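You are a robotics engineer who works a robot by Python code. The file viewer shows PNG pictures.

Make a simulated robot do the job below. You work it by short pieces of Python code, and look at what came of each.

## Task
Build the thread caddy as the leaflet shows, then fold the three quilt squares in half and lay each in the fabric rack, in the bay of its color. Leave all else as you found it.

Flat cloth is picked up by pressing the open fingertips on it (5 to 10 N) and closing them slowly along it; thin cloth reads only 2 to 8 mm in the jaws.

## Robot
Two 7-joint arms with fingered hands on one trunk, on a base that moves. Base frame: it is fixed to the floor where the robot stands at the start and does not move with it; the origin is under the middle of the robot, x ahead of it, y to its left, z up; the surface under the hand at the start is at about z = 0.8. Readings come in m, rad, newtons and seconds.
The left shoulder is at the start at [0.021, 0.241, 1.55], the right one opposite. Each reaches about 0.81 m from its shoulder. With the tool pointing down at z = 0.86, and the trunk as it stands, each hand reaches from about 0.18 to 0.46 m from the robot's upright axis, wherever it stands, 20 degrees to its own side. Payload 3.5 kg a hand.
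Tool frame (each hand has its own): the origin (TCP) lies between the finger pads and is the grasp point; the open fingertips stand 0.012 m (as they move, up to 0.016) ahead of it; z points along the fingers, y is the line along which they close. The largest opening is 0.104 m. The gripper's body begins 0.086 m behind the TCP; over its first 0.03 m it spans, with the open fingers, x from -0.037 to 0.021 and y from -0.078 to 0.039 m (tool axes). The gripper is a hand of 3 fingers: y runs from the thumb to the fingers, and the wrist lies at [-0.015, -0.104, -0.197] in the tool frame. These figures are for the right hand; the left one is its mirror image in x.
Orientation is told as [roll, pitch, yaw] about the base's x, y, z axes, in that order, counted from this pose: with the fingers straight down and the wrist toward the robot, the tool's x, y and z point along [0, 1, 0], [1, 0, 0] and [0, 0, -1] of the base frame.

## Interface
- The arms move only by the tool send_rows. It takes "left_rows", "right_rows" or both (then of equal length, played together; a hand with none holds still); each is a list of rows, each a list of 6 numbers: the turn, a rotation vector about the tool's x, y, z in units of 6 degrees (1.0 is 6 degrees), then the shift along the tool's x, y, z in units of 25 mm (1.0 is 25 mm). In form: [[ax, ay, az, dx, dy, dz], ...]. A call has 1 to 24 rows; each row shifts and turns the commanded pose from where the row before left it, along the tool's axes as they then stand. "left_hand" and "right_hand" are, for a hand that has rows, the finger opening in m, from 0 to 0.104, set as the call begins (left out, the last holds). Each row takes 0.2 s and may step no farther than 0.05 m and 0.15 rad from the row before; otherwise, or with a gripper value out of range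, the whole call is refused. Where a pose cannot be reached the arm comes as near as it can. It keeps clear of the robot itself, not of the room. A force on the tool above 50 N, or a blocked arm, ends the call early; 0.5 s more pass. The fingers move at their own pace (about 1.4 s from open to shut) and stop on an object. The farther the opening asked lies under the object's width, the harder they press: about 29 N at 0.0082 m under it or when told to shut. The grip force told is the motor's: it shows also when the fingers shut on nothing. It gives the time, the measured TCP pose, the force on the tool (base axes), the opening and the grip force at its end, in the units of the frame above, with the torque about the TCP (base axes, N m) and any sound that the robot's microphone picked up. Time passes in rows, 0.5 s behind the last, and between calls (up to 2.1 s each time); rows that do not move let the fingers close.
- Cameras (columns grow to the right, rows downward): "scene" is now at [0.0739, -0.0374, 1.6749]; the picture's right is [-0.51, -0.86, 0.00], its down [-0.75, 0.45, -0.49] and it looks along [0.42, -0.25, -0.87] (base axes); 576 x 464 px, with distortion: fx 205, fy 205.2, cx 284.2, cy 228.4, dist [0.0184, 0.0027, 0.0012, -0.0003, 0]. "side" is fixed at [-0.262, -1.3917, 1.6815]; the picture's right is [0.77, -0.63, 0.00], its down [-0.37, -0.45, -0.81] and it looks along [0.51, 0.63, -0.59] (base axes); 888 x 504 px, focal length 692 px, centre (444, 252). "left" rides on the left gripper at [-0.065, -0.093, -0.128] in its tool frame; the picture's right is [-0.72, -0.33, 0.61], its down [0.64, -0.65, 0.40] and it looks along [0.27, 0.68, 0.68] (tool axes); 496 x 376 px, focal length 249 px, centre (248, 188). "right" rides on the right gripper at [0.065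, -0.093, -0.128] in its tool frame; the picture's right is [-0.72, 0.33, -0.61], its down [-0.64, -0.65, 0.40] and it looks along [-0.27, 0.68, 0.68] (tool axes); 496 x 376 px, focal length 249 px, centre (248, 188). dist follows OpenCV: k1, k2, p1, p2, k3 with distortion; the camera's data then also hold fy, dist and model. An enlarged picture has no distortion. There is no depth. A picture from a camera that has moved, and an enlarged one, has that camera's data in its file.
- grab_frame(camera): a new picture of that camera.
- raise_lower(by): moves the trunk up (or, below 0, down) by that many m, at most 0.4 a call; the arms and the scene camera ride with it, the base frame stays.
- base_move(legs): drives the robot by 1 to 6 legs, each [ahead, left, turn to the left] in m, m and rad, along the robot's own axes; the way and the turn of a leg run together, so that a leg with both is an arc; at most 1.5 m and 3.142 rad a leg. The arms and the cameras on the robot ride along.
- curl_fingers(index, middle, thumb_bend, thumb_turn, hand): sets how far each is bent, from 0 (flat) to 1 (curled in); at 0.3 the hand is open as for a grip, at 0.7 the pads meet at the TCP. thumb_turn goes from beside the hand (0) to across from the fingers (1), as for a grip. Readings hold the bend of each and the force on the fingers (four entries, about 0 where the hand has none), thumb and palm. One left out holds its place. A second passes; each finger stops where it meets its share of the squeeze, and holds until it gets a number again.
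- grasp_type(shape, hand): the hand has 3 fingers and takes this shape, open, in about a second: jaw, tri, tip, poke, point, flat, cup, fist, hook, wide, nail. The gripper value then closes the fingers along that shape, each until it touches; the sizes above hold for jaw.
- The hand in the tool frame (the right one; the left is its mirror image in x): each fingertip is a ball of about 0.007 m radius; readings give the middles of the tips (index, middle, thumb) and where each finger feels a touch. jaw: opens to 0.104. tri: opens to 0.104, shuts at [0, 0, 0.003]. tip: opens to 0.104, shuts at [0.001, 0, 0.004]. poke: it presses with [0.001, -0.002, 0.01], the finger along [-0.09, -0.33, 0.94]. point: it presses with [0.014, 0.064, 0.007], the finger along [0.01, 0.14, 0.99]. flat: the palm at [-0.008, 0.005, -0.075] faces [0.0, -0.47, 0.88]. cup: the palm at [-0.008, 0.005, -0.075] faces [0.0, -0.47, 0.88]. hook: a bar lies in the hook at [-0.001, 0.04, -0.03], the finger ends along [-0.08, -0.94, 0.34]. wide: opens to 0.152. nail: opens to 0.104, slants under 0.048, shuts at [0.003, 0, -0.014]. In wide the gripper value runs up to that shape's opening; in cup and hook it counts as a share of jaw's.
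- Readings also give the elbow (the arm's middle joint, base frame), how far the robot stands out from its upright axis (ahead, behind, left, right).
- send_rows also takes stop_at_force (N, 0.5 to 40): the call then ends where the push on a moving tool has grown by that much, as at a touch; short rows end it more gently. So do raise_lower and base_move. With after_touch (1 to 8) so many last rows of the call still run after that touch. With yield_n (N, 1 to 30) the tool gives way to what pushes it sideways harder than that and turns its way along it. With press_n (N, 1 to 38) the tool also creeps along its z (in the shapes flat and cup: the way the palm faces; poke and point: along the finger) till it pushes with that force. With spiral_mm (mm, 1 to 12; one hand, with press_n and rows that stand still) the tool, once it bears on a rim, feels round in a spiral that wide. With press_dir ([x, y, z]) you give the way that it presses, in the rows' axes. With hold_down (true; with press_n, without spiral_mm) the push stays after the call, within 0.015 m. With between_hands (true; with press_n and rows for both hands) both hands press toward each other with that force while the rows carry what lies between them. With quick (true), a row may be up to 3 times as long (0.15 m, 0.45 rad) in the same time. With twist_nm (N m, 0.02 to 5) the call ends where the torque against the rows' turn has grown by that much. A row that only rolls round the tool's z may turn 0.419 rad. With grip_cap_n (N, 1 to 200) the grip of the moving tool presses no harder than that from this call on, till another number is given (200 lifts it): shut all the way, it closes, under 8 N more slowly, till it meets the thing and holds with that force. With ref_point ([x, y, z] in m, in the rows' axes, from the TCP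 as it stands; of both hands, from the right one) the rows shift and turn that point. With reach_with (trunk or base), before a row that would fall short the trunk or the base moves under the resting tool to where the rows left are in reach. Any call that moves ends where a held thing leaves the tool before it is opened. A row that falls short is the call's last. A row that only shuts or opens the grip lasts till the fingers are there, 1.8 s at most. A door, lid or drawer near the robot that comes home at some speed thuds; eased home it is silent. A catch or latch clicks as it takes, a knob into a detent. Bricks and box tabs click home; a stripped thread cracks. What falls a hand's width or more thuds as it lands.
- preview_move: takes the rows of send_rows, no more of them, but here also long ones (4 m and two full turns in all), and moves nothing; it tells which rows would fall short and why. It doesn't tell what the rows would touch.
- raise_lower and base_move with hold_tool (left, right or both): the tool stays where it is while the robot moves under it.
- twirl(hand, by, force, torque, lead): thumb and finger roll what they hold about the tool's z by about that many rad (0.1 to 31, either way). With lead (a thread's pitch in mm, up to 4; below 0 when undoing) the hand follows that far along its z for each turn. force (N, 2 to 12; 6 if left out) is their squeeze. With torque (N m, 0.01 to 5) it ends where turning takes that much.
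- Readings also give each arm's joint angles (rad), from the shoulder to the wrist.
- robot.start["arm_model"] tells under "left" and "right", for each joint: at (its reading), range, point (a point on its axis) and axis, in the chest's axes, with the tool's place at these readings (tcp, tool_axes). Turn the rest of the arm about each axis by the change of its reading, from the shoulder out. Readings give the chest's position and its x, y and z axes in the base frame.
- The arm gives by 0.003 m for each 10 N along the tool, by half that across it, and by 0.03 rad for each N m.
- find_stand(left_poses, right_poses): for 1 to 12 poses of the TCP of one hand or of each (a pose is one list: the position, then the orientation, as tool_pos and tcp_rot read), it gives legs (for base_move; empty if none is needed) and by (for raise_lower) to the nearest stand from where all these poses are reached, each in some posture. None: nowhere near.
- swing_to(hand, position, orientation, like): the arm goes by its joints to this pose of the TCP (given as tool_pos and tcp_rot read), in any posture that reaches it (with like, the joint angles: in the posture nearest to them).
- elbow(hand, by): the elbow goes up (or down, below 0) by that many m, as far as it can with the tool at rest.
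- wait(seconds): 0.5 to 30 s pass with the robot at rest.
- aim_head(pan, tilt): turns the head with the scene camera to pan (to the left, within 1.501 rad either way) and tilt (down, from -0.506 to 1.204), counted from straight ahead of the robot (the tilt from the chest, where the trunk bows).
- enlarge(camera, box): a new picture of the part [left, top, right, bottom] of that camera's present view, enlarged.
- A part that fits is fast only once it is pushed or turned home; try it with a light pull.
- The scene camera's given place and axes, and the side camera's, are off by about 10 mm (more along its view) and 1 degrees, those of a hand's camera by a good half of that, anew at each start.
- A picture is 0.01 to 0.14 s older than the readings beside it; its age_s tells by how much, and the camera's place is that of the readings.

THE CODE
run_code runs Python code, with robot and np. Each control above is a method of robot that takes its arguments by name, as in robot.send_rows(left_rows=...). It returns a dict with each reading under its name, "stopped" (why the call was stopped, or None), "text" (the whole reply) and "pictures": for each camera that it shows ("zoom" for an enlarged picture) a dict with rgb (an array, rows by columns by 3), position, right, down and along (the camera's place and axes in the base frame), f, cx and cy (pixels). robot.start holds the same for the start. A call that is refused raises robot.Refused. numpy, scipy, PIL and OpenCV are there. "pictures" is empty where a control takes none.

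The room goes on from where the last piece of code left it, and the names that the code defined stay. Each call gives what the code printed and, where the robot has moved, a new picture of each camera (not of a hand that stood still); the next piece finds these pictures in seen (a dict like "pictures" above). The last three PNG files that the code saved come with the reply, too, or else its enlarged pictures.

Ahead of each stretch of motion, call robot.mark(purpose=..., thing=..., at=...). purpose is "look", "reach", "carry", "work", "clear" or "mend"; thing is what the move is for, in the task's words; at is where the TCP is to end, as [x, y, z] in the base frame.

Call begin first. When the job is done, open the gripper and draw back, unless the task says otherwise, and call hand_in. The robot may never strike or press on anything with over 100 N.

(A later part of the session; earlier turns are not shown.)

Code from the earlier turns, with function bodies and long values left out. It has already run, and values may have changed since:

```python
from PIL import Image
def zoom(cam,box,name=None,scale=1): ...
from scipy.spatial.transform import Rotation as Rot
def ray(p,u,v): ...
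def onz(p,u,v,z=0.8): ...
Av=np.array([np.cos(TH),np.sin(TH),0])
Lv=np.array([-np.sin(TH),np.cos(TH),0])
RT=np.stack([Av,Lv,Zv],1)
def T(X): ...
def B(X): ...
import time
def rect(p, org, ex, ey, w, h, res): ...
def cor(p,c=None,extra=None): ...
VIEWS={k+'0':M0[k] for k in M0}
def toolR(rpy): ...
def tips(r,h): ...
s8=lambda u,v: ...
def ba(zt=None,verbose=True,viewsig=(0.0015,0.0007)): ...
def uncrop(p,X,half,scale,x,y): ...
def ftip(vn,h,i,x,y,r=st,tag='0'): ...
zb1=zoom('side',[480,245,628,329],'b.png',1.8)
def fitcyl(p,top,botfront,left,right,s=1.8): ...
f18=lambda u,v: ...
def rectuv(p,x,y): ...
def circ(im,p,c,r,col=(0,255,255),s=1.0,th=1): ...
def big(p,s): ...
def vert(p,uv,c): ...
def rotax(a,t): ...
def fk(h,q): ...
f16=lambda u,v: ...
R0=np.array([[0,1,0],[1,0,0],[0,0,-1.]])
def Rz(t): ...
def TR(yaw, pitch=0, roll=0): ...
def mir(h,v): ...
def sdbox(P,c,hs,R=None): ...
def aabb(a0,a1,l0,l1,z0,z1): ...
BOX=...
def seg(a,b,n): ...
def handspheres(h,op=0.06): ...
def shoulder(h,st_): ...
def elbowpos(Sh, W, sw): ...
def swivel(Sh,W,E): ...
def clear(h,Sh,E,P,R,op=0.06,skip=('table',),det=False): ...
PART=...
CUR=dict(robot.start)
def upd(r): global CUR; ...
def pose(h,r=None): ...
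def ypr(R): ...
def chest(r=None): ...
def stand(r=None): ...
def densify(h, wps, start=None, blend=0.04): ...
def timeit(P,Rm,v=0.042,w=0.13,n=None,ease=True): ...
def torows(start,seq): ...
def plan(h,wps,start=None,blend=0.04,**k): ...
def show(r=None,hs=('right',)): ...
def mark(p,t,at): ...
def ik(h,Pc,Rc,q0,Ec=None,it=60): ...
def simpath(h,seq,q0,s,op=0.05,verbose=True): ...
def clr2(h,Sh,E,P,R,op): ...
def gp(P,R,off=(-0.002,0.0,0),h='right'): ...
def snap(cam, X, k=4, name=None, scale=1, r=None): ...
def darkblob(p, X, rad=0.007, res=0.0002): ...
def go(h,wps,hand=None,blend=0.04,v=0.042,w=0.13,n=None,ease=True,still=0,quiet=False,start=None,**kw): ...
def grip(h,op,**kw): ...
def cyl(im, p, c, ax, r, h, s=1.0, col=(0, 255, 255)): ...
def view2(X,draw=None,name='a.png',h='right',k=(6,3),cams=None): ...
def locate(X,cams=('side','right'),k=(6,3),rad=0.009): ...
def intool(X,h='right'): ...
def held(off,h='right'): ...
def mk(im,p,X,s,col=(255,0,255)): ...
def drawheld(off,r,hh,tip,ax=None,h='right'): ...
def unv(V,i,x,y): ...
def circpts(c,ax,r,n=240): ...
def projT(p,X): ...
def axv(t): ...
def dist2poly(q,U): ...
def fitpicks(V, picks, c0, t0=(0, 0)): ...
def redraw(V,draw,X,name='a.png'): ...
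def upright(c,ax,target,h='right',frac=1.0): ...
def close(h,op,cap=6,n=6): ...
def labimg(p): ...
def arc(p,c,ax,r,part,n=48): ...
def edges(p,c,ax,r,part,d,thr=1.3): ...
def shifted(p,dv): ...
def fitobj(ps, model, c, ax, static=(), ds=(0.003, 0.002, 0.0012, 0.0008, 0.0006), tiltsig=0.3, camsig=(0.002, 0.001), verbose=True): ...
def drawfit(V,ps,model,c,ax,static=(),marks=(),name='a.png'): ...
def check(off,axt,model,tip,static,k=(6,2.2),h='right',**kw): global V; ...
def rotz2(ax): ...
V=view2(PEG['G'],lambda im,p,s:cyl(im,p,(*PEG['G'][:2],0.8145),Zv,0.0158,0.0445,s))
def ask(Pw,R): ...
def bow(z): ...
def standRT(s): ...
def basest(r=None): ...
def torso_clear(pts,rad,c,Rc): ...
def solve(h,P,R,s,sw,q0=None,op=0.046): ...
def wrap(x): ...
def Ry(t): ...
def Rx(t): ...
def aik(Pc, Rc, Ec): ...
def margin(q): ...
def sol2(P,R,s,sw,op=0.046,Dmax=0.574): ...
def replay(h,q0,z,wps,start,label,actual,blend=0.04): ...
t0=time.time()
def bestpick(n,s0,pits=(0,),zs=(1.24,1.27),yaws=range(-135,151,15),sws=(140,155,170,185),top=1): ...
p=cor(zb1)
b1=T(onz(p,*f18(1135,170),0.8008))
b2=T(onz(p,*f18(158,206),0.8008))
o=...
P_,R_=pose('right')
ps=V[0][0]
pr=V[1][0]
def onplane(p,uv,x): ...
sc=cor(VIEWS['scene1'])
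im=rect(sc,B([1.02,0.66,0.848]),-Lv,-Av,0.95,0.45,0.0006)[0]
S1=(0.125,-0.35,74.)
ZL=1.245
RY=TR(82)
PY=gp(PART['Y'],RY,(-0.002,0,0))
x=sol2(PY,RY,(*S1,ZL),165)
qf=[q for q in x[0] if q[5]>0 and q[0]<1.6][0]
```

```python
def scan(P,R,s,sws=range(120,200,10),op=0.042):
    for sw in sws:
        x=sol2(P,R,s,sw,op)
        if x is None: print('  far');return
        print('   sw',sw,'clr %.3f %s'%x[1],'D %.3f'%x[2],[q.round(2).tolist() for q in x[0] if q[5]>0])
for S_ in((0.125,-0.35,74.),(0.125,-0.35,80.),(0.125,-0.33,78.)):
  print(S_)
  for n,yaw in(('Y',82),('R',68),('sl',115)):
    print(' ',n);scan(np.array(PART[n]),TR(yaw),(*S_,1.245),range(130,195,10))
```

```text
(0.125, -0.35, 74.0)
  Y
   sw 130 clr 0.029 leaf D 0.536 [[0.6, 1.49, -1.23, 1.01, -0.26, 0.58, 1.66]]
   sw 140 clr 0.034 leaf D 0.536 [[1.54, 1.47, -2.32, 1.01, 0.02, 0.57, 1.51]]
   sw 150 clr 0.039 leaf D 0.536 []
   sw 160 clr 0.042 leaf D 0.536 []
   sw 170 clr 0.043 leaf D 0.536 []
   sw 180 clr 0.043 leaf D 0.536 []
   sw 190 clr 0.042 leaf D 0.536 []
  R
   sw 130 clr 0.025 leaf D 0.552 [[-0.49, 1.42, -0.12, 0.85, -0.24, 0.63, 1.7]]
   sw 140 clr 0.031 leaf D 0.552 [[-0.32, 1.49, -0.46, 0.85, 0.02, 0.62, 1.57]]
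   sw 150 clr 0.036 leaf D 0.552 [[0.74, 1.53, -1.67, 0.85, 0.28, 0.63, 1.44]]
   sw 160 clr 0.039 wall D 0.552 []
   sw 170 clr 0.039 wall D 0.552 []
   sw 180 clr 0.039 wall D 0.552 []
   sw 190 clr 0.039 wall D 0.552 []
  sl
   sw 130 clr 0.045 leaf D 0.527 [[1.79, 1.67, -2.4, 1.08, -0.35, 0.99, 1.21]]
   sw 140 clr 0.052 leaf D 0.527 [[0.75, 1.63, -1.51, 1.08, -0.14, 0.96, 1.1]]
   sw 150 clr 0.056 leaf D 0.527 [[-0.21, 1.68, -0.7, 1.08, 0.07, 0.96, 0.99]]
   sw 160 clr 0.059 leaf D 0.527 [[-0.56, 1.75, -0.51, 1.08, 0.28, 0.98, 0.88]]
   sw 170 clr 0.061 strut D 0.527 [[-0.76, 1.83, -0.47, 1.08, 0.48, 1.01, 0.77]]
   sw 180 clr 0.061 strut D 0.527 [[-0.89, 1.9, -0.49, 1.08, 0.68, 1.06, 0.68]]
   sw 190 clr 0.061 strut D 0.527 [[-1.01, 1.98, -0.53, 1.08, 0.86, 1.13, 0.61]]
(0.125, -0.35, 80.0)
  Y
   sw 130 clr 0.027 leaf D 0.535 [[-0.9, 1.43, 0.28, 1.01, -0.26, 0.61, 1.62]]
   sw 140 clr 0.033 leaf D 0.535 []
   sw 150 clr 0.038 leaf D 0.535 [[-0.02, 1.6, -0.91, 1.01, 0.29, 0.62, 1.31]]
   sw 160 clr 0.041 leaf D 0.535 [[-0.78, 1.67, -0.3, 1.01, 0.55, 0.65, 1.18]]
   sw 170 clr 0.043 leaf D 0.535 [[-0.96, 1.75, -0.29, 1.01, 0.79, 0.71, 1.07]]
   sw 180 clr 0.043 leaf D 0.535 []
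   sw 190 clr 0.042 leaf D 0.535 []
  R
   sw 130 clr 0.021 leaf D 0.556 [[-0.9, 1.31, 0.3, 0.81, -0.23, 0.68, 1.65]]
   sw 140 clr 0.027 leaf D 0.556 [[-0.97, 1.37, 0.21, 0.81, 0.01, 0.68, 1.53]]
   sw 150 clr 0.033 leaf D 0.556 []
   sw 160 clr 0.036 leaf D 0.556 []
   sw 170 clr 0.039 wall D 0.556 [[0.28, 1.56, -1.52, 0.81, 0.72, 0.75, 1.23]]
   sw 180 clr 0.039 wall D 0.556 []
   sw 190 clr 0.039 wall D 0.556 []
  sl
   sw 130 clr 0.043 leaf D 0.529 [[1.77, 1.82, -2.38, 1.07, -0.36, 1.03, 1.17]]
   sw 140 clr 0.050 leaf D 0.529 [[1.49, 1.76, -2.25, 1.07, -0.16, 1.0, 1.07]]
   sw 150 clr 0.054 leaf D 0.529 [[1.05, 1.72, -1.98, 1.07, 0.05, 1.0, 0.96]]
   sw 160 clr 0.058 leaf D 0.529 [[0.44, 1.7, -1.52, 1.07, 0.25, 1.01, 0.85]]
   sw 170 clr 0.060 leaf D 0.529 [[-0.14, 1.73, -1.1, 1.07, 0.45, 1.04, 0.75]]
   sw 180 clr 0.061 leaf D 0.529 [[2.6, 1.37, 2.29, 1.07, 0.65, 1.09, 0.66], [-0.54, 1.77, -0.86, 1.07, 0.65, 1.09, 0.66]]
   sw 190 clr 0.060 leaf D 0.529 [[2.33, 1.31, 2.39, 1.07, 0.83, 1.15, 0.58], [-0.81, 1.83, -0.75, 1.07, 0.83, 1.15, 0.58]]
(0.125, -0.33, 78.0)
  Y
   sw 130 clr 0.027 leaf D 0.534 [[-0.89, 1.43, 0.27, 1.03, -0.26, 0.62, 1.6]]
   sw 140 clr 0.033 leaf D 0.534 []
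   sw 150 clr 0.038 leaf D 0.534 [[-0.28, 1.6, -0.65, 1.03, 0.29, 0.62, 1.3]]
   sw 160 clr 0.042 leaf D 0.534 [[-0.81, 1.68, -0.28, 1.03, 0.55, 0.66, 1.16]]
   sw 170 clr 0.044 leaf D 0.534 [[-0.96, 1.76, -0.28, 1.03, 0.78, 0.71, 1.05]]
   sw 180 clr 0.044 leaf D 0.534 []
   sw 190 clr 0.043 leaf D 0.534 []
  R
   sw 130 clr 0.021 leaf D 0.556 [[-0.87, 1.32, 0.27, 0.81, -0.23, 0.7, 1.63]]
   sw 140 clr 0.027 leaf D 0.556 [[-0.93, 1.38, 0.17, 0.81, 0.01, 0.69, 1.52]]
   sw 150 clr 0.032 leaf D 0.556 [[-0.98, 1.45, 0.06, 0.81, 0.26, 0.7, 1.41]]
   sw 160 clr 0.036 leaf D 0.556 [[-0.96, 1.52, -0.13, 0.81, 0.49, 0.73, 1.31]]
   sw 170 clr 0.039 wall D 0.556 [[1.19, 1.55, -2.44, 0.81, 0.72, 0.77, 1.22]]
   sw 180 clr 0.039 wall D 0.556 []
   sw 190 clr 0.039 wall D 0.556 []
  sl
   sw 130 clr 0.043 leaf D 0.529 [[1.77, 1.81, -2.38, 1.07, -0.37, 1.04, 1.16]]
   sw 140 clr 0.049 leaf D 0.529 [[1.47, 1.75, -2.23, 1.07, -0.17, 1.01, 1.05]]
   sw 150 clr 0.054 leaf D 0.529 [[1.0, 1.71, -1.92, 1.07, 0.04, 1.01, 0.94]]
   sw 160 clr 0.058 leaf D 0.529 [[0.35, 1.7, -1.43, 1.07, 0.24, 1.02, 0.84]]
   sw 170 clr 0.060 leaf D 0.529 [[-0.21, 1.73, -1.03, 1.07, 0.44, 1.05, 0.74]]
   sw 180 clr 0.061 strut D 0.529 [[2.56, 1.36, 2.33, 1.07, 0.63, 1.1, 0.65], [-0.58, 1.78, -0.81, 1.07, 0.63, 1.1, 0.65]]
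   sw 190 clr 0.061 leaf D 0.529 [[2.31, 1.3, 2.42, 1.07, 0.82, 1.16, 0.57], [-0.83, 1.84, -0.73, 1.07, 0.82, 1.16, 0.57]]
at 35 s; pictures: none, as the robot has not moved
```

```python
def line(P0_,P1,R,n): return [(np.array(P0_)+(np.array(P1)-P0_)*t,R) for t in np.linspace(0,1,n+1)[1:]]
def fkw(h,q,s): c,Rc=standRT(s);p,R,pts,_=fk(h,q);return c+Rc@p,Rc@R,c+pts@Rc.T
def trunksim(q,s,z1,hold=False,n=8,h='right',verbose=False):
    P,R,_=fkw(h,q,s)
    for z in np.linspace(s[3],z1,n+1)[1:]:
        o=simpath(h,[(P+[0,0,0 if hold else z-s[3]],R)],q,(*s[:3],z),verbose=verbose);q=o[-1][0]
    return q
def swingsim(q0,q1,s,h='right',n=12):
    for t in np.linspace(0,1,n+1):
        P,R,pts=fkw(h,q0+(q1-q0)*t,s);print(P.round(3),ypr(R).round(0),'%.3f %s'%clear(h,pts[1],pts[3],P,R,0.046))
def descents(P,R,s,sws=range(110,200,10),zh=1.125,op=0.042):
    Ph=np.array([P[0],P[1],zh]);out={}
    for sw in sws:
        x=sol2(Ph,R,s,sw,op)
        if x is None: continue
        for q in x[0]:
            if q[5]<0 or q[0]>1.7: continue
            o=simpath('right',line(Ph,P,R,12),q,s,op,verbose=False);qf=o[-1][0];_,_,pts=fkw('right',qf,s)
            cl=[clr2('right',*fkw('right',a[0],s)[2][[1,3]],*fkw('right',a[0],s)[:2],op) for a in o]
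            print('   hover sw',sw,q.round(2),'-> ',qf.round(2),'sw %d'%swivel(pts[1],pts[5],pts[3]),'min clr %.3f %s'%min(cl),'margin %.2f'%min(margin(a[0]) for a in o),'err %.4f'%max(a[1] for a in o));out[sw]=q
    return out
for S_ in((0.125,-0.35,74.),(0.125,-0.34,79.)):
  print(S_)
  for n,yaw in(('Y',82),('R',68)):
    print(' ',n);descents(np.array(PART[n]),TR(yaw),(*S_,1.245))
```

```text
(0.125, -0.35, 74.0)
  Y
   hover sw 110 [ 0.7   1.96 -0.77  1.28 -0.73  1.01  2.3 ] ->  [ 0.77  1.49 -1.43  1.01 -0.21  0.58  1.64] sw 131 min clr 0.030 leaf margin 0.62 err 0.0000
   hover sw 120 [ 0.54  2.03 -0.76  1.28 -0.53  0.95  2.19] ->  [ 0.62  1.49 -1.24  1.01 -0.26  0.58  1.66] sw 130 min clr 0.029 leaf margin 0.56 err 0.0000
   hover sw 130 [ 0.39  2.11 -0.78  1.28 -0.32  0.9   2.07] ->  [ 0.43  1.48 -1.03  1.01 -0.31  0.59  1.69] sw 128 min clr 0.028 leaf margin 0.49 err 0.0000
   hover sw 140 [ 0.26  2.18 -0.81  1.28 -0.1   0.88  1.94] ->  [ 0.21  1.47 -0.76  1.01 -0.4   0.6   1.74] sw 124 min clr 0.025 leaf margin 0.43 err 0.0000
   hover sw 150 [ 0.13  2.24 -0.85  1.28  0.13  0.88  1.8 ] ->  [-0.05  1.41 -0.38  1.01 -0.6   0.63  1.84] sw 117 min clr 0.018 leaf margin 0.36 err 0.0000
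   hover sw 160 [ 0.01  2.31 -0.9   1.28  0.35  0.91  1.66] ->  [-1.15  1.82  0.09  1.01  0.57  0.63  1.21] sw 158 min clr 0.036 leaf margin 0.00 err 0.0146
   hover sw 170 [-0.1   2.37 -0.96  1.28  0.56  0.96  1.54] ->  [-1.15  1.82  0.08  1.01  0.59  0.63  1.2 ] sw 159 min clr 0.036 leaf margin 0.00 err 0.0134
   hover sw 180 [-0.22  2.42 -1.03  1.28  0.75  1.02  1.44] ->  [-1.15  1.86  0.01  1.01  0.7   0.65  1.15] sw 164 min clr 0.036 leaf margin 0.00 err 0.0103
  R
   hover sw 110 [ 0.94  2.02 -1.05  1.16 -0.74  1.02  2.32] ->  [ 1.28  1.52 -2.27  0.85  0.38  0.64  1.4 ] sw 153 min clr 0.038 leaf margin 0.29 err 0.0000
   hover sw 120 [ 0.76  2.07 -1.04  1.16 -0.54  0.96  2.23] ->  [ 1.08  1.53 -2.04  0.85  0.33  0.64  1.42] sw 152 min clr 0.037 leaf margin 0.52 err 0.0000
   hover sw 130 [ 0.6   2.12 -1.05  1.16 -0.33  0.92  2.11] ->  [ 0.88  1.53 -1.82  0.85  0.3   0.64  1.43] sw 150 min clr 0.036 leaf margin 0.48 err 0.0000
   hover sw 140 [ 0.45  2.16 -1.07  1.16 -0.11  0.9   1.99] ->  [ 0.67  1.53 -1.59  0.85  0.27  0.63  1.45] sw 149 min clr 0.036 leaf margin 0.44 err 0.0000
   hover sw 150 [ 0.31  2.2  -1.1   1.16  0.11  0.9   1.86] ->  [ 0.45  1.53 -1.35  0.85  0.23  0.63  1.46] sw 148 min clr 0.035 leaf margin 0.40 err 0.0000
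   hover sw 160 [ 0.18  2.24 -1.14  1.16  0.33  0.92  1.74] ->  [ 0.21  1.53 -1.09  0.85  0.19  0.63  1.48] sw 146 min clr 0.034 leaf margin 0.36 err 0.0000
   hover sw 170 [ 0.04  2.28 -1.19  1.16  0.54  0.96  1.63] ->  [-0.04  1.52 -0.8   0.85  0.13  0.63  1.51] sw 144 min clr 0.033 leaf margin 0.32 err 0.0000
   hover sw 180 [-0.09  2.31 -1.24  1.16  0.73  1.02  1.53] ->  [-0.32  1.49 -0.45  0.85  0.01  0.62  1.57] sw 139 min clr 0.031 leaf margin 0.29 err 0.0000
   hover sw 190 [-0.22  2.34 -1.29  1.16  0.91  1.1   1.46] ->  [-0.45  1.45 -0.22  0.85 -0.14  0.63  1.65] sw 133 min clr 0.027 leaf margin 0.26 err 0.0000
(0.125, -0.34, 79.0)
  Y
   hover sw 110 [ 0.96  2.06 -1.06  1.29 -0.7   1.04  2.24] ->  [ 1.35  1.6  -2.21  1.02  0.17  0.61  1.37] sw 145 min clr 0.036 leaf margin 0.35 err 0.0000
   hover sw 120 [ 0.79  2.11 -1.05  1.29 -0.51  0.98  2.13] ->  [ 1.13  1.59 -2.    1.02  0.19  0.61  1.36] sw 146 min clr 0.036 leaf margin 0.48 err 0.0000
   hover sw 130 [ 0.62  2.16 -1.05  1.29 -0.3   0.93  2.01] ->  [ 0.91  1.59 -1.79  1.02  0.2   0.61  1.35] sw 146 min clr 0.036 leaf margin 0.43 err 0.0000
   hover sw 140 [ 0.47  2.21 -1.07  1.29 -0.08  0.91  1.88] ->  [ 0.69  1.59 -1.58  1.02  0.22  0.61  1.35] sw 147 min clr 0.036 leaf margin 0.39 err 0.0000
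   hover sw 150 [ 0.33  2.26 -1.1   1.29  0.14  0.92  1.74] ->  [ 0.45  1.59 -1.35  1.02  0.23  0.62  1.34] sw 147 min clr 0.036 leaf margin 0.35 err 0.0000
   hover sw 160 [ 0.19  2.3  -1.13  1.29  0.35  0.94  1.61] ->  [ 0.19  1.59 -1.1   1.02  0.25  0.62  1.33] sw 148 min clr 0.036 leaf margin 0.30 err 0.0000
   hover sw 170 [ 0.05  2.34 -1.18  1.29  0.56  0.99  1.49] ->  [-0.08  1.6  -0.84  1.02  0.28  0.62  1.31] sw 149 min clr 0.036 leaf margin 0.26 err 0.0000
   hover sw 180 [-0.08  2.38 -1.23  1.29  0.75  1.06  1.39] ->  [-0.4   1.61 -0.56  1.02  0.33  0.62  1.28] sw 151 min clr 0.036 leaf margin 0.22 err 0.0000
   hover sw 190 [-0.21  2.41 -1.28  1.29  0.92  1.14  1.3 ] ->  [-0.79  1.67 -0.29  1.02  0.54  0.65  1.17] sw 159 min clr 0.036 leaf margin 0.19 err 0.0000
  R
   hover sw 110 [ 1.11  2.12 -1.24  1.13 -0.7   1.06  2.24] ->  [ 2.51  2.02 -2.57  0.81 -0.94  0.82  1.91] sw 97 min clr -0.004 leaf margin 0.00 err 0.0059
   hover sw 120 [ 0.95  2.15 -1.26  1.13 -0.51  1.01  2.15] ->  [ 2.03  1.83 -2.57  0.88 -0.16  0.68  1.61] sw 126 min clr 0.025 wall margin 0.00 err 0.1384
   hover sw 130 [ 0.79  2.18 -1.28  1.13 -0.31  0.97  2.05] ->  [ 1.3   1.55 -2.57  0.81  0.74  0.77  1.22] sw 171 min clr 0.039 wall margin 0.00 err 0.0001
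   hover sw 140 [ 0.64  2.2  -1.3   1.13 -0.1   0.95  1.93] ->  [ 1.16  1.56 -2.42  0.81  0.73  0.76  1.22] sw 170 min clr 0.039 wall margin 0.15 err 0.0000
   hover sw 150 [ 0.5   2.23 -1.34  1.13  0.12  0.95  1.81] ->  [ 0.86  1.56 -2.11  0.81  0.72  0.76  1.23] sw 169 min clr 0.039 wall margin 0.37 err 0.0000
   hover sw 160 [ 0.35  2.24 -1.37  1.13  0.33  0.97  1.69] ->  [ 0.6   1.56 -1.84  0.81  0.71  0.76  1.23] sw 169 min clr 0.039 wall margin 0.36 err 0.0000
   hover sw 170 [ 0.21  2.26 -1.41  1.13  0.53  1.01  1.59] ->  [ 0.36  1.56 -1.59  0.81  0.7   0.76  1.23] sw 169 min clr 0.039 leaf margin 0.34 err 0.0000
   hover sw 180 [ 0.07  2.27 -1.46  1.13  0.72  1.07  1.5 ] ->  [ 0.12  1.56 -1.35  0.81  0.69  0.75  1.23] sw 168 min clr 0.038 leaf margin 0.33 err 0.0000
   hover sw 190 [-0.06  2.28 -1.5   1.13  0.9   1.14  1.42] ->  [-0.1   1.56 -1.12  0.81  0.69  0.75  1.24] sw 168 min clr 0.038 leaf margin 0.32 err 0.0000
at 35 s; pictures: none, as the robot has not moved
```

```python
S1=(0.118,-0.345,78.);ZL=1.245
RY=TR(82);PY=gp(PART['Y'],RY,(-0.002,0,0))
qh=descents(PY,RY,(*S1,ZL),sws=[150])[150]
s_now=basest();print(s_now)
qs=trunksim(qh,(*s_now[:3],ZL),s_now[3]);Ps,Rs,_=fkw('right',qs,s_now);print('swing target',qs.round(2),Ps,ypr(Rs))
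P_,R_=pose('right');o=simpath('right',line(P_,P_+[0.02,-0.02,0.15],R_,5),CUR['right_joint angles'],s_now);q0=o[-1][0]
swingsim(q0,qs,s_now)
```

```text
hover sw 150 [ 0.27  2.24 -1.03  1.26  0.13  0.92  1.76] ->  [ 0.31  1.55 -1.12  0.98  0.08  0.62  1.44] sw 142 min clr 0.031 leaf margin 0.37 err 0.0000
[ 0.0012  0.0008 36.      1.3588]
swing target [ 0.02  2.18 -0.87  1.17  0.08  0.91  1.85] [ 0.6643 -0.3767  1.2388] [40.0063 -0.0016  0.0018]
[ 0.454 -0.365  0.874] [45. -0.  0.] [-0.77  0.52  0.78  1.54  1.52 -0.92 -1.15] err0.0000 sw74 0.033 post
[ 0.458 -0.369  0.904] [45. -0.  0.] [-0.82  0.54  0.84  1.62  1.53 -0.96 -1.08] err0.0000 sw75 0.045 post
[ 0.462 -0.373  0.934] [45. -0.  0.] [-0.87  0.56  0.9   1.68  1.55 -0.99 -1.02] err0.0000 sw75 0.056 post
[ 0.466 -0.377  0.964] [45. -0.  0.] [-0.92  0.59  0.98  1.73  1.57 -1.03 -0.97] err0.0000 sw75 0.062 post
[ 0.47  -0.381  0.994] [45. -0.  0.] [-0.96  0.61  1.05  1.77  1.6  -1.08 -0.93] err0.0000 sw75 0.073 post
[ 0.47  -0.381  0.994] [45. -0.  0.] 0.072 post
[ 0.524 -0.355  0.977] [39. -0. -1.] 0.087 post
[ 0.576 -0.328  0.97 ] [34. -2. -3.] 0.041 leaf
[ 0.626 -0.302  0.975] [30. -7. -5.] 0.002 leaf
[ 0.67  -0.278  0.99 ] [ 29. -12.  -7.] -0.013 leaf
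[ 0.707 -0.255  1.014] [ 31. -18.  -9.] -0.010 leaf
[ 0.733 -0.235  1.043] [ 34. -24. -10.] -0.002 leaf
[ 0.749 -0.222  1.074] [ 39. -27. -10.] -0.001 leaf
[ 0.752 -0.221  1.104] [ 44. -28. -10.] 0.016 leaf
[ 0.746 -0.235  1.133] [ 48. -25.  -8.] 0.042 leaf
[ 0.73  -0.266  1.162] [ 49. -19.  -5.] 0.074 leaf
[ 0.703 -0.315  1.196] [ 47. -10.  -2.] 0.118 leaf
[ 0.664 -0.377  1.239] [40. -0.  0.] 0.162 leaf
at 35 s; pictures: none, as the robot has not moved
```

```python
for tgt in((0.50,-0.42,1.18),(0.55,-0.42,1.22)):
    seq,rows=plan('right',[(P_+[0.003,-0.003,0.05],R_),(tgt,TR(42))]);o=simpath('right',seq,CUR['right_joint angles'],s_now,verbose=False);q0=o[-1][0]
    print(tgt,q0.round(2),min(a[2] for a in o),robot.preview_move(right_rows=rows)['text'][:60]);swingsim(q0,qs,s_now,n=8)
```

```text
(0.5, -0.42, 1.18) [-1.15  0.81  1.6   1.73  1.78 -1.42 -0.7 ] (np.float64(0.02932514114058109), 'post') every row is in reach
right fingertips at the last pose, as 
[ 0.5  -0.42  1.18] [42. -0. -0.] 0.212 leaf
[ 0.592 -0.378  1.132] [29. -2.  1.] 0.107 leaf
[ 0.673 -0.331  1.109] [20. -8. -1.] 0.036 leaf
[ 0.739 -0.285  1.113] [ 18. -17.  -3.] 0.026 leaf
[ 0.782 -0.242  1.138] [ 23. -27.  -5.] 0.057 leaf
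[ 0.795 -0.214  1.167] [ 33. -32.  -8.] 0.089 leaf
[ 0.779 -0.219  1.188] [ 44. -29.  -9.] 0.102 leaf
[ 0.737 -0.275  1.206] [ 47. -18.  -5.] 0.118 leaf
[ 0.664 -0.377  1.239] [40. -0.  0.] 0.162 leaf
(0.55, -0.42, 1.22) [-1.12  1.02  1.67  1.54  1.75 -1.51 -0.67] (np.float64(0.02936551870785985), 'post') every row is in reach
right fingertips at the last pose, as 
[ 0.55 -0.42  1.22] [42. -0. -0.] 0.197 leaf
[ 0.639 -0.384  1.177] [27. -1. -1.] 0.110 leaf
[ 0.717 -0.346  1.159] [18. -8. -5.] 0.081 leaf
[ 0.779 -0.307  1.168] [ 16. -19.  -9.] 0.085 leaf
[ 0.818 -0.266  1.193] [ 22. -29. -12.] 0.123 leaf
[ 0.825 -0.234  1.217] [ 34. -34. -15.] 0.130 wall
[ 0.801 -0.233  1.225] [ 44. -30. -14.] 0.145 leaf
[ 0.749 -0.282  1.226] [ 47. -18.  -8.] 0.138 leaf
[ 0.664 -0.377  1.239] [40. -0.  0.] 0.162 leaf
at 35 s; pictures: scene, side
```

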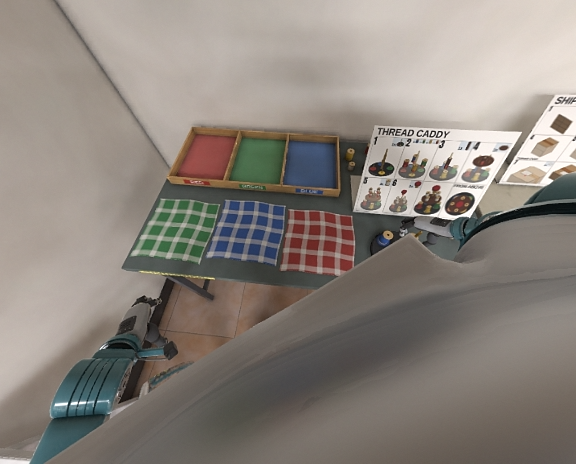

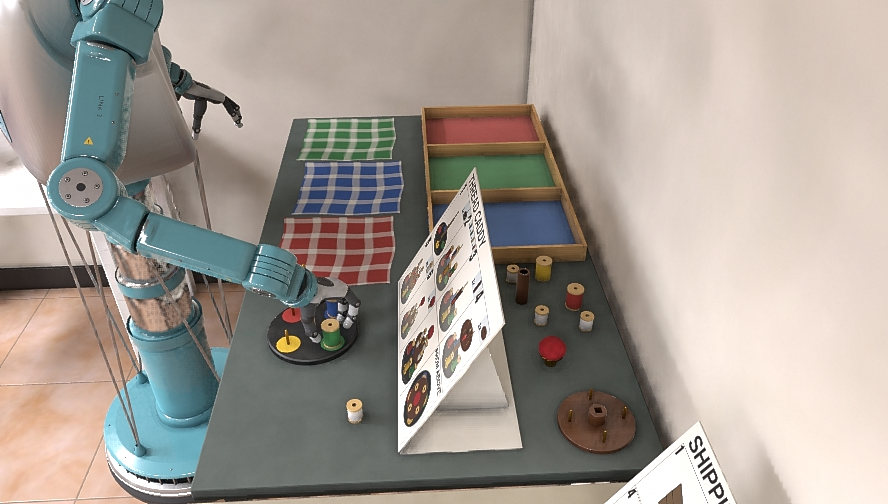

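```python
mark('clear','green spool',(0.58,-0.41,1.24))
go('right',[(P_+[0.003,-0.003,0.05],R_),((0.58,-0.41,1.245),TR(42))])
swingsim(np.array(CUR['right_joint angles']),qs,s_now,n=6)
def rpyB(R): return [float(x) for x in Rot.from_matrix(RT@R@R0.T).as_euler('xyz')]
def swing(h,P,R,q):
    r=upd(robot.swing_to(hand=h,position=[float(x) for x in B(P)],orientation=rpyB(R),like=[float(x) for x in q]));show(r,(h,));return r
mark('reach','yellow spool',PY)
try: swing('right',Ps,Rs,qs)
except robot.Refused as e: print('refused',e)
```

```text
t 37.8 stopped None stand [ 0.0109  0.0078 36.      1.361 ]
right P [ 0.5824 -0.4067  1.2446] ypr [42.1  0.3 -0.2] F [-0.3 -0.2  0.1] op 0.0452 grip 0.0 
   q [-0.782, 1.161, 1.552, 1.433, 1.567, -1.681, -0.632] E [ 0.2821 -0.4495  1.2929] sw 49 D 0.474 clr (np.float64(0.19672780931796252), 'leaf')
   fingers [0.0, 0.0, 0.0, 0.1, 0.0, 0.0] [[0.0061, 0.0303, 0.0041], [-0.0106, 0.0301, 0.0043], [-0.0002, -0.0313, 0.0041]]
{"right joints allow a turn about the tool's z of": [1.745, -0.873]}
   miss mm [ 2.4  3.3 -0.4]
[ 0.584 -0.407  1.244] [42.  0. -0.] 0.195 leaf
[ 0.701 -0.369  1.225] [22. -4. -7.] 0.147 leaf
[ 0.793 -0.334  1.24 ] [ 14. -19. -14.] 0.158 leaf
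[ 0.844 -0.289  1.273] [ 22. -34. -20.] 0.111 wall
[ 0.841 -0.252  1.282] [ 39. -37. -23.] 0.116 wall
[ 0.781 -0.275  1.255] [ 47. -24. -15.] 0.169 leaf
[ 0.664 -0.377  1.239] [40. -0.  0.] 0.162 leaf
t 43.5 stopped None stand [ 0.011   0.0078 36.      1.3589]
right P [ 0.6638 -0.3777  1.2392] ypr [40.2 -0.2 -0.1] F [-1.4  1.2  0.1] op 0.0455 grip 0.0 
   q [0.023, 2.18, -0.862, 1.168, 0.079, 0.916, 1.845] E [ 0.3385 -0.3722  1.5136] sw 149 D 0.516 clr (np.float64(0.16229098589879107), 'leaf')
   fingers [0.0, 0.0, 0.0, 0.1, 0.1, 0.1] [[0.0061, 0.0303, 0.0041], [-0.0106, 0.0301, 0.0043], [-0.0002, -0.0313, 0.0041]]
at 44 s; pictures: scene, right, side
```

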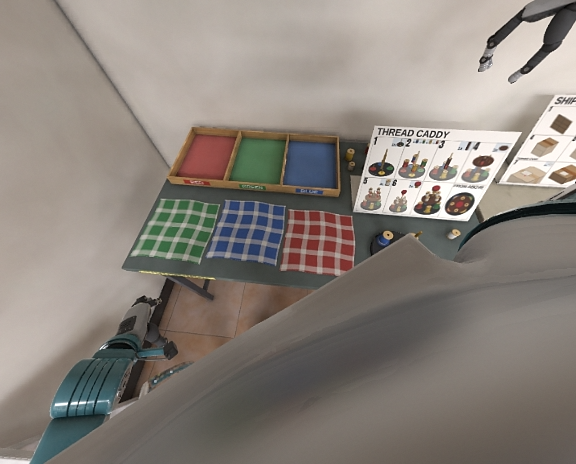

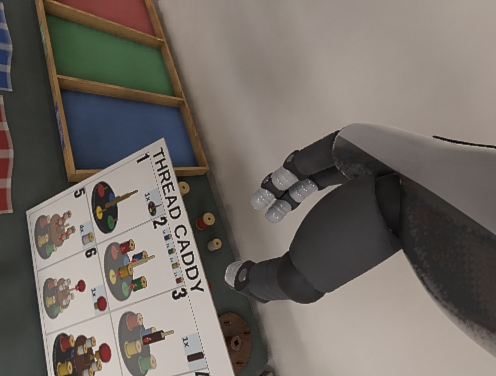

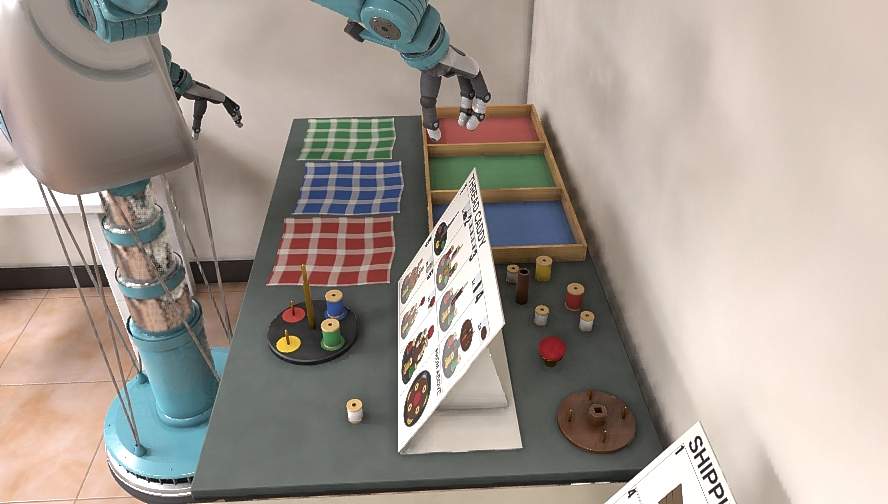

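```python
r=upd(robot.raise_lower(by=ZL-basest()[3]));show(r,('right','left'));print(r['chest axes'],r['chest position'],'model q',qh.round(2),'bow model',bow(basest()[3]),basest())
p=cor(zoom('side',[0,60,330,400])|{'cam':'side'});s=2.0;im=big(p,s);c,Rc=chest()
for z,r_ in((-0.33,0.15),(-0.37,0.15)): circ(im,p,B(c+Rc@[0,0,z]),r_,s=s)
circ(im,p,B([0,0,0.8]),0.15,(255,0,0),s=s)
Image.fromarray(im).save('a.png')
```

```text
t 45.5 stopped None stand [ 0.0276  0.0213 36.      1.2467]
right P [ 0.6643 -0.3763  1.1253] ypr [40.2 -0.3 -0.1] F [ 0.1 -0.1 -0.2] op 0.0455 grip 0.1 
   q [0.164, 2.204, -0.953, 1.216, 0.093, 0.918, 1.805] E [ 0.3418 -0.3671  1.4065] sw 148 D 0.509 clr (np.float64(0.052479159056977955), 'leaf')
   fingers [0.0, 0.0, 0.0, 0.1, 0.0, 0.0] [[0.0061, 0.0303, 0.0041], [-0.0106, 0.0301, 0.0043], [-0.0002, -0.0313, 0.0041]]
left P [0.113  0.3528 0.7782] ypr [35.9  0.  -0.1] F [-0.8  0.6  0.6] op 0.1034 grip 0.1 
   q [-0.438, 0.333, -0.222, 2.246, -0.094, -1.047, 0.438] E [-0.2481  0.2289  0.9838] sw -20 D 0.303 clr (np.float64(0.14379999999999998), 'white')
   fingers [0.1, 0.1, 0.0, 0.0, 0.0, 0.1] [[-0.0062, 0.058, 0.0031], [0.0105, 0.0584, 0.0038], [0.0003, -0.0587, 0.0021]]
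[[0.9953, 0.0, -0.0971], [0.0, 1.0, 0.0], [0.0971, 0.0, 0.9953]] [0.0349, 0.001, 1.2467] model q [ 0.27  2.24 -1.03  1.26  0.13  0.92  1.76] bow model 0.15952399999999997 [ 0.0017  0.0025 36.      1.2467]
at 46 s; pictures: scene, right, left, side, a.png
```

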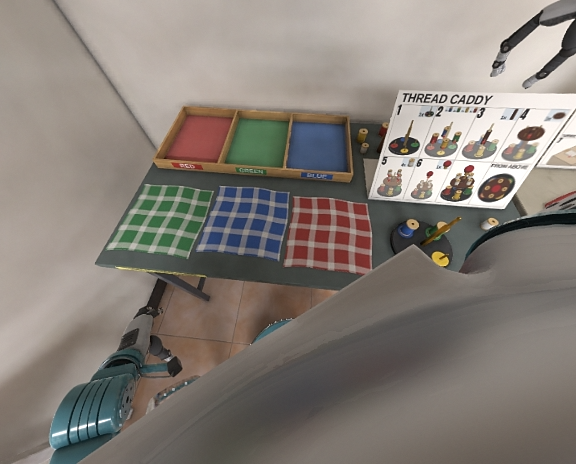

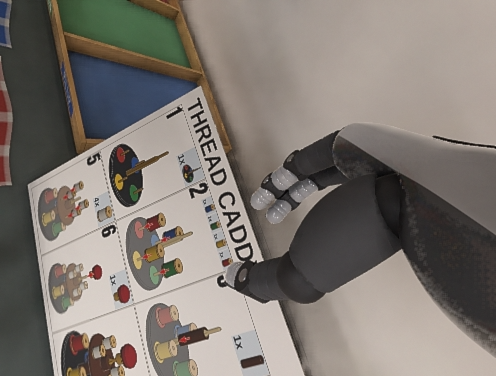

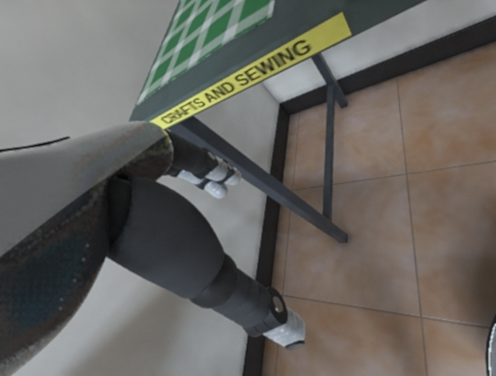

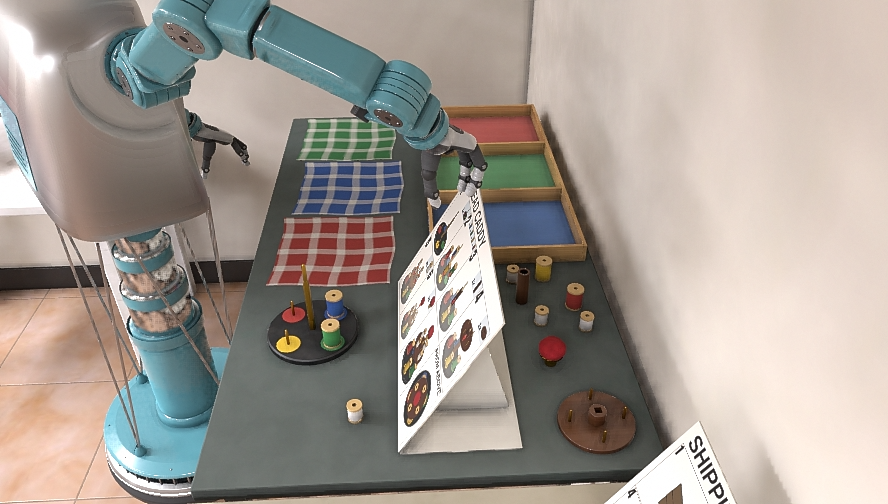

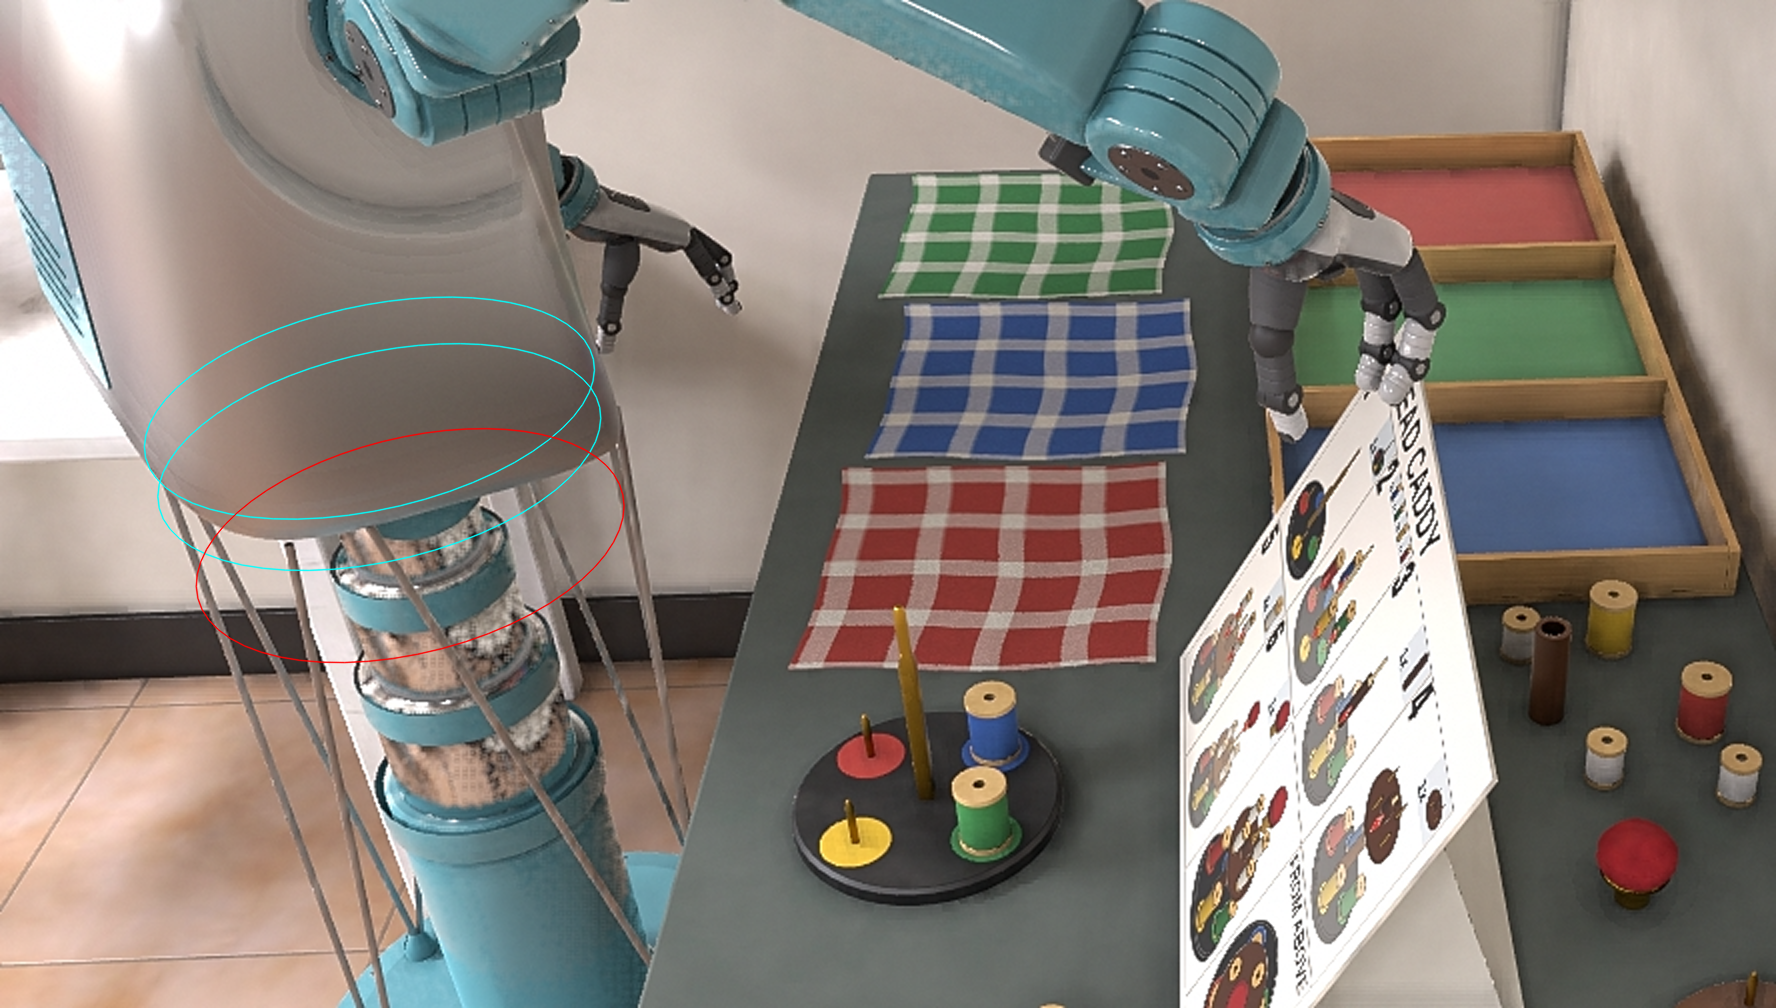

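```python
def bow(z): return max(0.0026,0.528*(1.431-z))
def standRT(s):
    th=bow(s[3]);Rh=Rz(np.radians(s[2]));return np.array([s[0],s[1],s[3]])+Rh@[0.35*np.sin(th),0,0],Rh@Rot.from_euler('y',th).as_matrix()
def basest(r=None):
    r=r or CUR;c,R=chest(r);hd=np.arctan2(R[1,0],R[0,0]);th=np.arcsin(-R[2,0]);b=c-Rz(hd)@[0.35*np.sin(th),0,0];return np.array([b[0],b[1],np.degrees(hd),c[2]])
print(basest())
for S_ in((0.112,-0.33,80.,1.2467),(0.112,-0.33,80.,1.225),(0.112,-0.32,76.,1.225)):
  print(S_)
  for n,yaw in(('Y',75),('Y',85),('R',60),('R',70),('sl',110),('w1',110),('w2',95),('w3',55),('cush',95)):
    print(' ',n,yaw,end='');o=descents(np.array(PART[n]),TR(yaw),S_,sws=[150]);
    if not o: print()
p=cor(dict(seen['left'],cam='left'));print('back wall foot',T(onz(p,400,70,0)),T(onz(p,300,110,0)))
```

```text
[ 0.0002  0.0013 36.      1.2467]
(0.112, -0.33, 80.0, 1.2467)
  Y 75   hover sw 150 [ 0.26  2.24 -1.1   1.27  0.11  0.85  1.86] ->  [ 0.43  1.57 -1.4   0.98  0.27  0.56  1.42] sw 148 min clr 0.027 leaf margin 0.36 err 0.0000
  Y 85   hover sw 150 [ 0.22  2.18 -1.07  1.14  0.13  1.01  1.7 ] ->  [ 0.29  1.5  -1.19  0.8   0.11  0.76  1.39] sw 144 min clr 0.026 leaf margin 0.42 err 0.0000
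  R 60   hover sw 150 [ 0.43  2.21 -1.34  1.12  0.08  0.86  1.95] ->  [ 0.86  1.54 -2.21  0.78  0.8   0.69  1.31] sw 172 min clr 0.028 leaf margin 0.35 err 0.0000
  R 70   hover sw 150 [ 0.42  2.14 -1.33  0.98  0.12  1.04  1.79] ->  [ 0.57  1.42 -2.06  0.52  0.83  0.93  1.3 ] sw -179 min clr 0.018 leaf margin 0.45 err 0.0000
  sl 110   hover sw 150 [ 0.39  2.24 -1.28  1.21  0.11  1.31  1.27] ->  [ 0.51  1.67 -1.65  0.99  0.27  1.01  0.91] sw 159 min clr 0.032 leaf margin 0.36 err 0.0000
  w1 110   hover sw 150 [ 0.25  2.24 -1.09  1.27  0.13  1.2   1.36] ->  [ 0.25  1.52 -1.19  0.93  0.05  0.9   1.08] sw 146 min clr 0.016 leaf margin 0.36 err 0.0000
  w2 95   hover sw 150 [ 0.55  2.25 -1.48  1.13  0.12  1.28  1.36] ->  [ 0.83  1.47 -2.55  0.73  0.98  1.18  0.79] sw -165 min clr 0.016 leaf margin 0.02 err 0.0000
  w3 55   hover sw 150 [ 0.57  2.22 -1.51  1.04  0.09  0.92  1.93] ->  [ 0.61  1.38 -2.57  0.57  1.42  0.94  1.27] sw -150 min clr 0.006 leaf margin 0.00 err 0.0001
  cush 95   hover sw 150 [ 0.77  2.23 -1.76  0.87  0.09  1.52  1.22] ->  [ 2.64  2.02 -2.57  0.09 -0.95  1.51  1.02] sw -87 min clr -0.014 leaf margin 0.00 err 0.0031
(0.112, -0.33, 80.0, 1.225)
  Y 75   hover sw 150 [ 0.28  2.28 -1.1   1.25  0.11  0.9   1.88] ->  [ 0.48  1.65 -1.43  1.05  0.25  0.55  1.44] sw 148 min clr 0.027 leaf margin 0.32 err 0.0000
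  Y 85   hover sw 150 [ 0.24  2.22 -1.07  1.12  0.13  1.06  1.72] ->  [ 0.32  1.58 -1.24  0.9   0.16  0.74  1.38] sw 146 min clr 0.027 leaf margin 0.38 err 0.0000
  R 60   hover sw 150 [ 0.44  2.24 -1.33  1.1   0.08  0.91  1.97] ->  [ 0.95  1.64 -2.14  0.87  0.61  0.64  1.38] sw 163 min clr 0.028 leaf margin 0.35 err 0.0000
  R 70   hover sw 150 [ 0.42  2.17 -1.31  0.94  0.11  1.09  1.81] ->  [ 0.7   1.53 -2.05  0.66  0.7   0.88  1.3 ] sw 173 min clr 0.023 leaf margin 0.42 err 0.0000
  sl 110   hover sw 150 [ 0.4   2.27 -1.27  1.18  0.11  1.36  1.29] ->  [ 0.54  1.74 -1.64  1.05  0.24  1.01  0.94] sw 158 min clr 0.032 leaf margin 0.32 err 0.0000
  w1 110   hover sw 150 [ 0.27  2.28 -1.08  1.25  0.13  1.25  1.38] ->  [ 0.28  1.6  -1.23  1.02  0.09  0.89  1.07] sw 148 min clr 0.017 leaf margin 0.32 err 0.0000
  w2 95   hover sw 150 [ 0.54  2.28 -1.46  1.1   0.13  1.33  1.38] ->  [ 0.97  1.6  -2.44  0.83  0.72  1.1   0.84] sw -179 min clr 0.018 leaf margin 0.12 err 0.0000
  w3 55   hover sw 150 [ 0.56  2.24 -1.49  1.01  0.08  0.97  1.95] ->  [ 0.84  1.51 -2.57  0.7   1.21  0.88  1.25] sw -164 min clr 0.013 leaf margin 0.00 err 0.0013
  cush 95   hover sw 150 [ 0.76  2.24 -1.74  0.82  0.09  1.58  1.24] ->  [ 2.21  2.05 -2.57  0.45 -0.56  1.37  1.11] sw 116 min clr -0.015 leaf margin 0.00 err 0.0001
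(0.112, -0.32, 76.0, 1.225)
  Y 75   hover sw 150 [ 0.18  2.27 -0.97  1.25  0.11  0.89  1.89] ->  [ 0.19  1.6  -1.01  1.05 -0.    0.53  1.6 ] sw 139 min clr 0.023 leaf margin 0.33 err 0.0000
  Y 85   hover sw 150 [ 0.12  2.21 -0.93  1.12  0.13  1.05  1.74] ->  [ 0.06  1.52 -0.76  0.9  -0.19  0.74  1.56] sw 132 min clr 0.020 leaf margin 0.39 err 0.0000
  R 60   hover sw 150 [ 0.33  2.23 -1.2   1.11  0.07  0.9   1.99] ->  [ 0.65  1.61 -1.72  0.88  0.42  0.6   1.47] sw 156 min clr 0.026 leaf margin 0.37 err 0.0000
  R 70   hover sw 150 [ 0.3   2.15 -1.17  0.96  0.11  1.08  1.82] ->  [ 0.47  1.52 -1.56  0.68  0.37  0.81  1.41] sw 157 min clr 0.022 leaf margin 0.44 err 0.0000
  sl 110   hover sw 150 [ 0.3   2.26 -1.14  1.19  0.11  1.35  1.3 ] ->  [ 0.34  1.71 -1.34  1.06  0.13  0.99  1.  ] sw 152 min clr 0.032 leaf margin 0.34 err 0.0000
  w1 110   hover sw 150 [ 0.17  2.27 -0.95  1.25  0.13  1.24  1.39] ->  [ 0.05  1.55 -0.83  1.02 -0.17  0.89  1.21] sw 136 min clr 0.012 leaf margin 0.33 err 0.0000
  w2 95   hover sw 150 [ 0.45  2.26 -1.34  1.11  0.13  1.31  1.39] ->  [ 0.68  1.6  -1.98  0.85  0.52  1.04  0.91] sw 169 min clr 0.017 leaf margin 0.34 err 0.0000
  w3 55   hover sw 150 [ 0.47  2.22 -1.37  1.03  0.08  0.96  1.96] ->  [ 0.97  1.54 -2.41  0.73  0.89  0.77  1.31] sw 178 min clr 0.015 leaf margin 0.15 err 0.0000
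  cush 95   hover sw 150 [ 0.67  2.21 -1.62  0.86  0.1   1.55  1.25] ->  [ 2.25  2.01 -2.57  0.52 -0.62  1.34  1.16] sw 113 min clr -0.015 leaf margin 0.00 err 0.0002
back wall foot [ 1.0235  0.3347 -0.    ] [1.0022 0.7944 0.    ]
at 46 s; pictures: none, as the robot has not moved
```

```python
BOX['wall']=aabb(1.005,1.5,-3,3,0,3)
def arcleg(target,s=None):
    s=basest() if s is None else s;D=Rz(-np.radians(s[2]))@np.array([target[0]-s[0],target[1]-s[1],0]);ph=np.radians(target[2]-s[2])
    k=(ph/2)/np.sin(ph/2) if abs(ph)>1e-6 else 1;v=k*Rz(-ph/2)@D;return [float(v[0]),float(v[1]),float(ph)]
S1=(0.114,-0.335,79.)
leg=arcleg(S1);print(leg)
print(fkw('right',CUR['right_joint angles'],(*S1,1.2467))[0],PY)
mark('reach','yellow spool',PY)
r=upd(robot.base_move(legs=[leg]));show(r,('right','left'));print(basest(),r['robot x, y, heading'],T([*r['robot x, y, heading'][:2],0]))
zoom('side',[60,120,400,460],'a.png',1.8);
```

```text
[-0.22781061033659866, -0.28333989046947344, 0.7504915783575618]
[ 0.8565 -0.1584  1.1265] [ 0.8635 -0.1819  0.835 ]
t 48.2 stopped None stand [ 0.1184 -0.3009 79.4367  1.2456]
right P [ 0.8537 -0.1518  1.1245] ypr [83.6 -0.2  0. ] F [-0.2  0.6  0. ] op 0.0455 grip 0.0 
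   q [0.162, 2.204, -0.953, 1.216, 0.093, 0.916, 1.805] E [ 0.6093 -0.3658  1.4039] sw 149 D 0.509 clr (np.float64(0.09809960550598744), 'wall')
   fingers [0.0, 0.0, 0.0, 0.0, 0.0, 0.0] [[0.0061, 0.0303, 0.0041], [-0.0106, 0.0301, 0.0043], [-0.0002, -0.0313, 0.0041]]
left P [-0.0493 -0.0006  0.7767] ypr [79.4  0.1  0. ] F [ 0.6  0.4 -0.5] op 0.1034 grip 0.1 
   q [-0.436, 0.335, -0.222, 2.246, -0.094, -1.045, 0.438] E [-0.2282 -0.3392  0.983 ] sw -21 D 0.304 clr (np.float64(0.12601686766341125), 'white')
   fingers [0.0, 0.0, 0.0, 0.1, 0.1, 0.0] [[-0.0062, 0.058, 0.0031], [0.0105, 0.0584, 0.0038], [0.0003, -0.0587, 0.0021]]
[ 0.1121 -0.3344 79.4367  1.2456] [-0.1054, -0.3353, 0.754] [ 0.1118 -0.3332  0.    ]
at 48 s; pictures: scene, right, left, side, a.png
```

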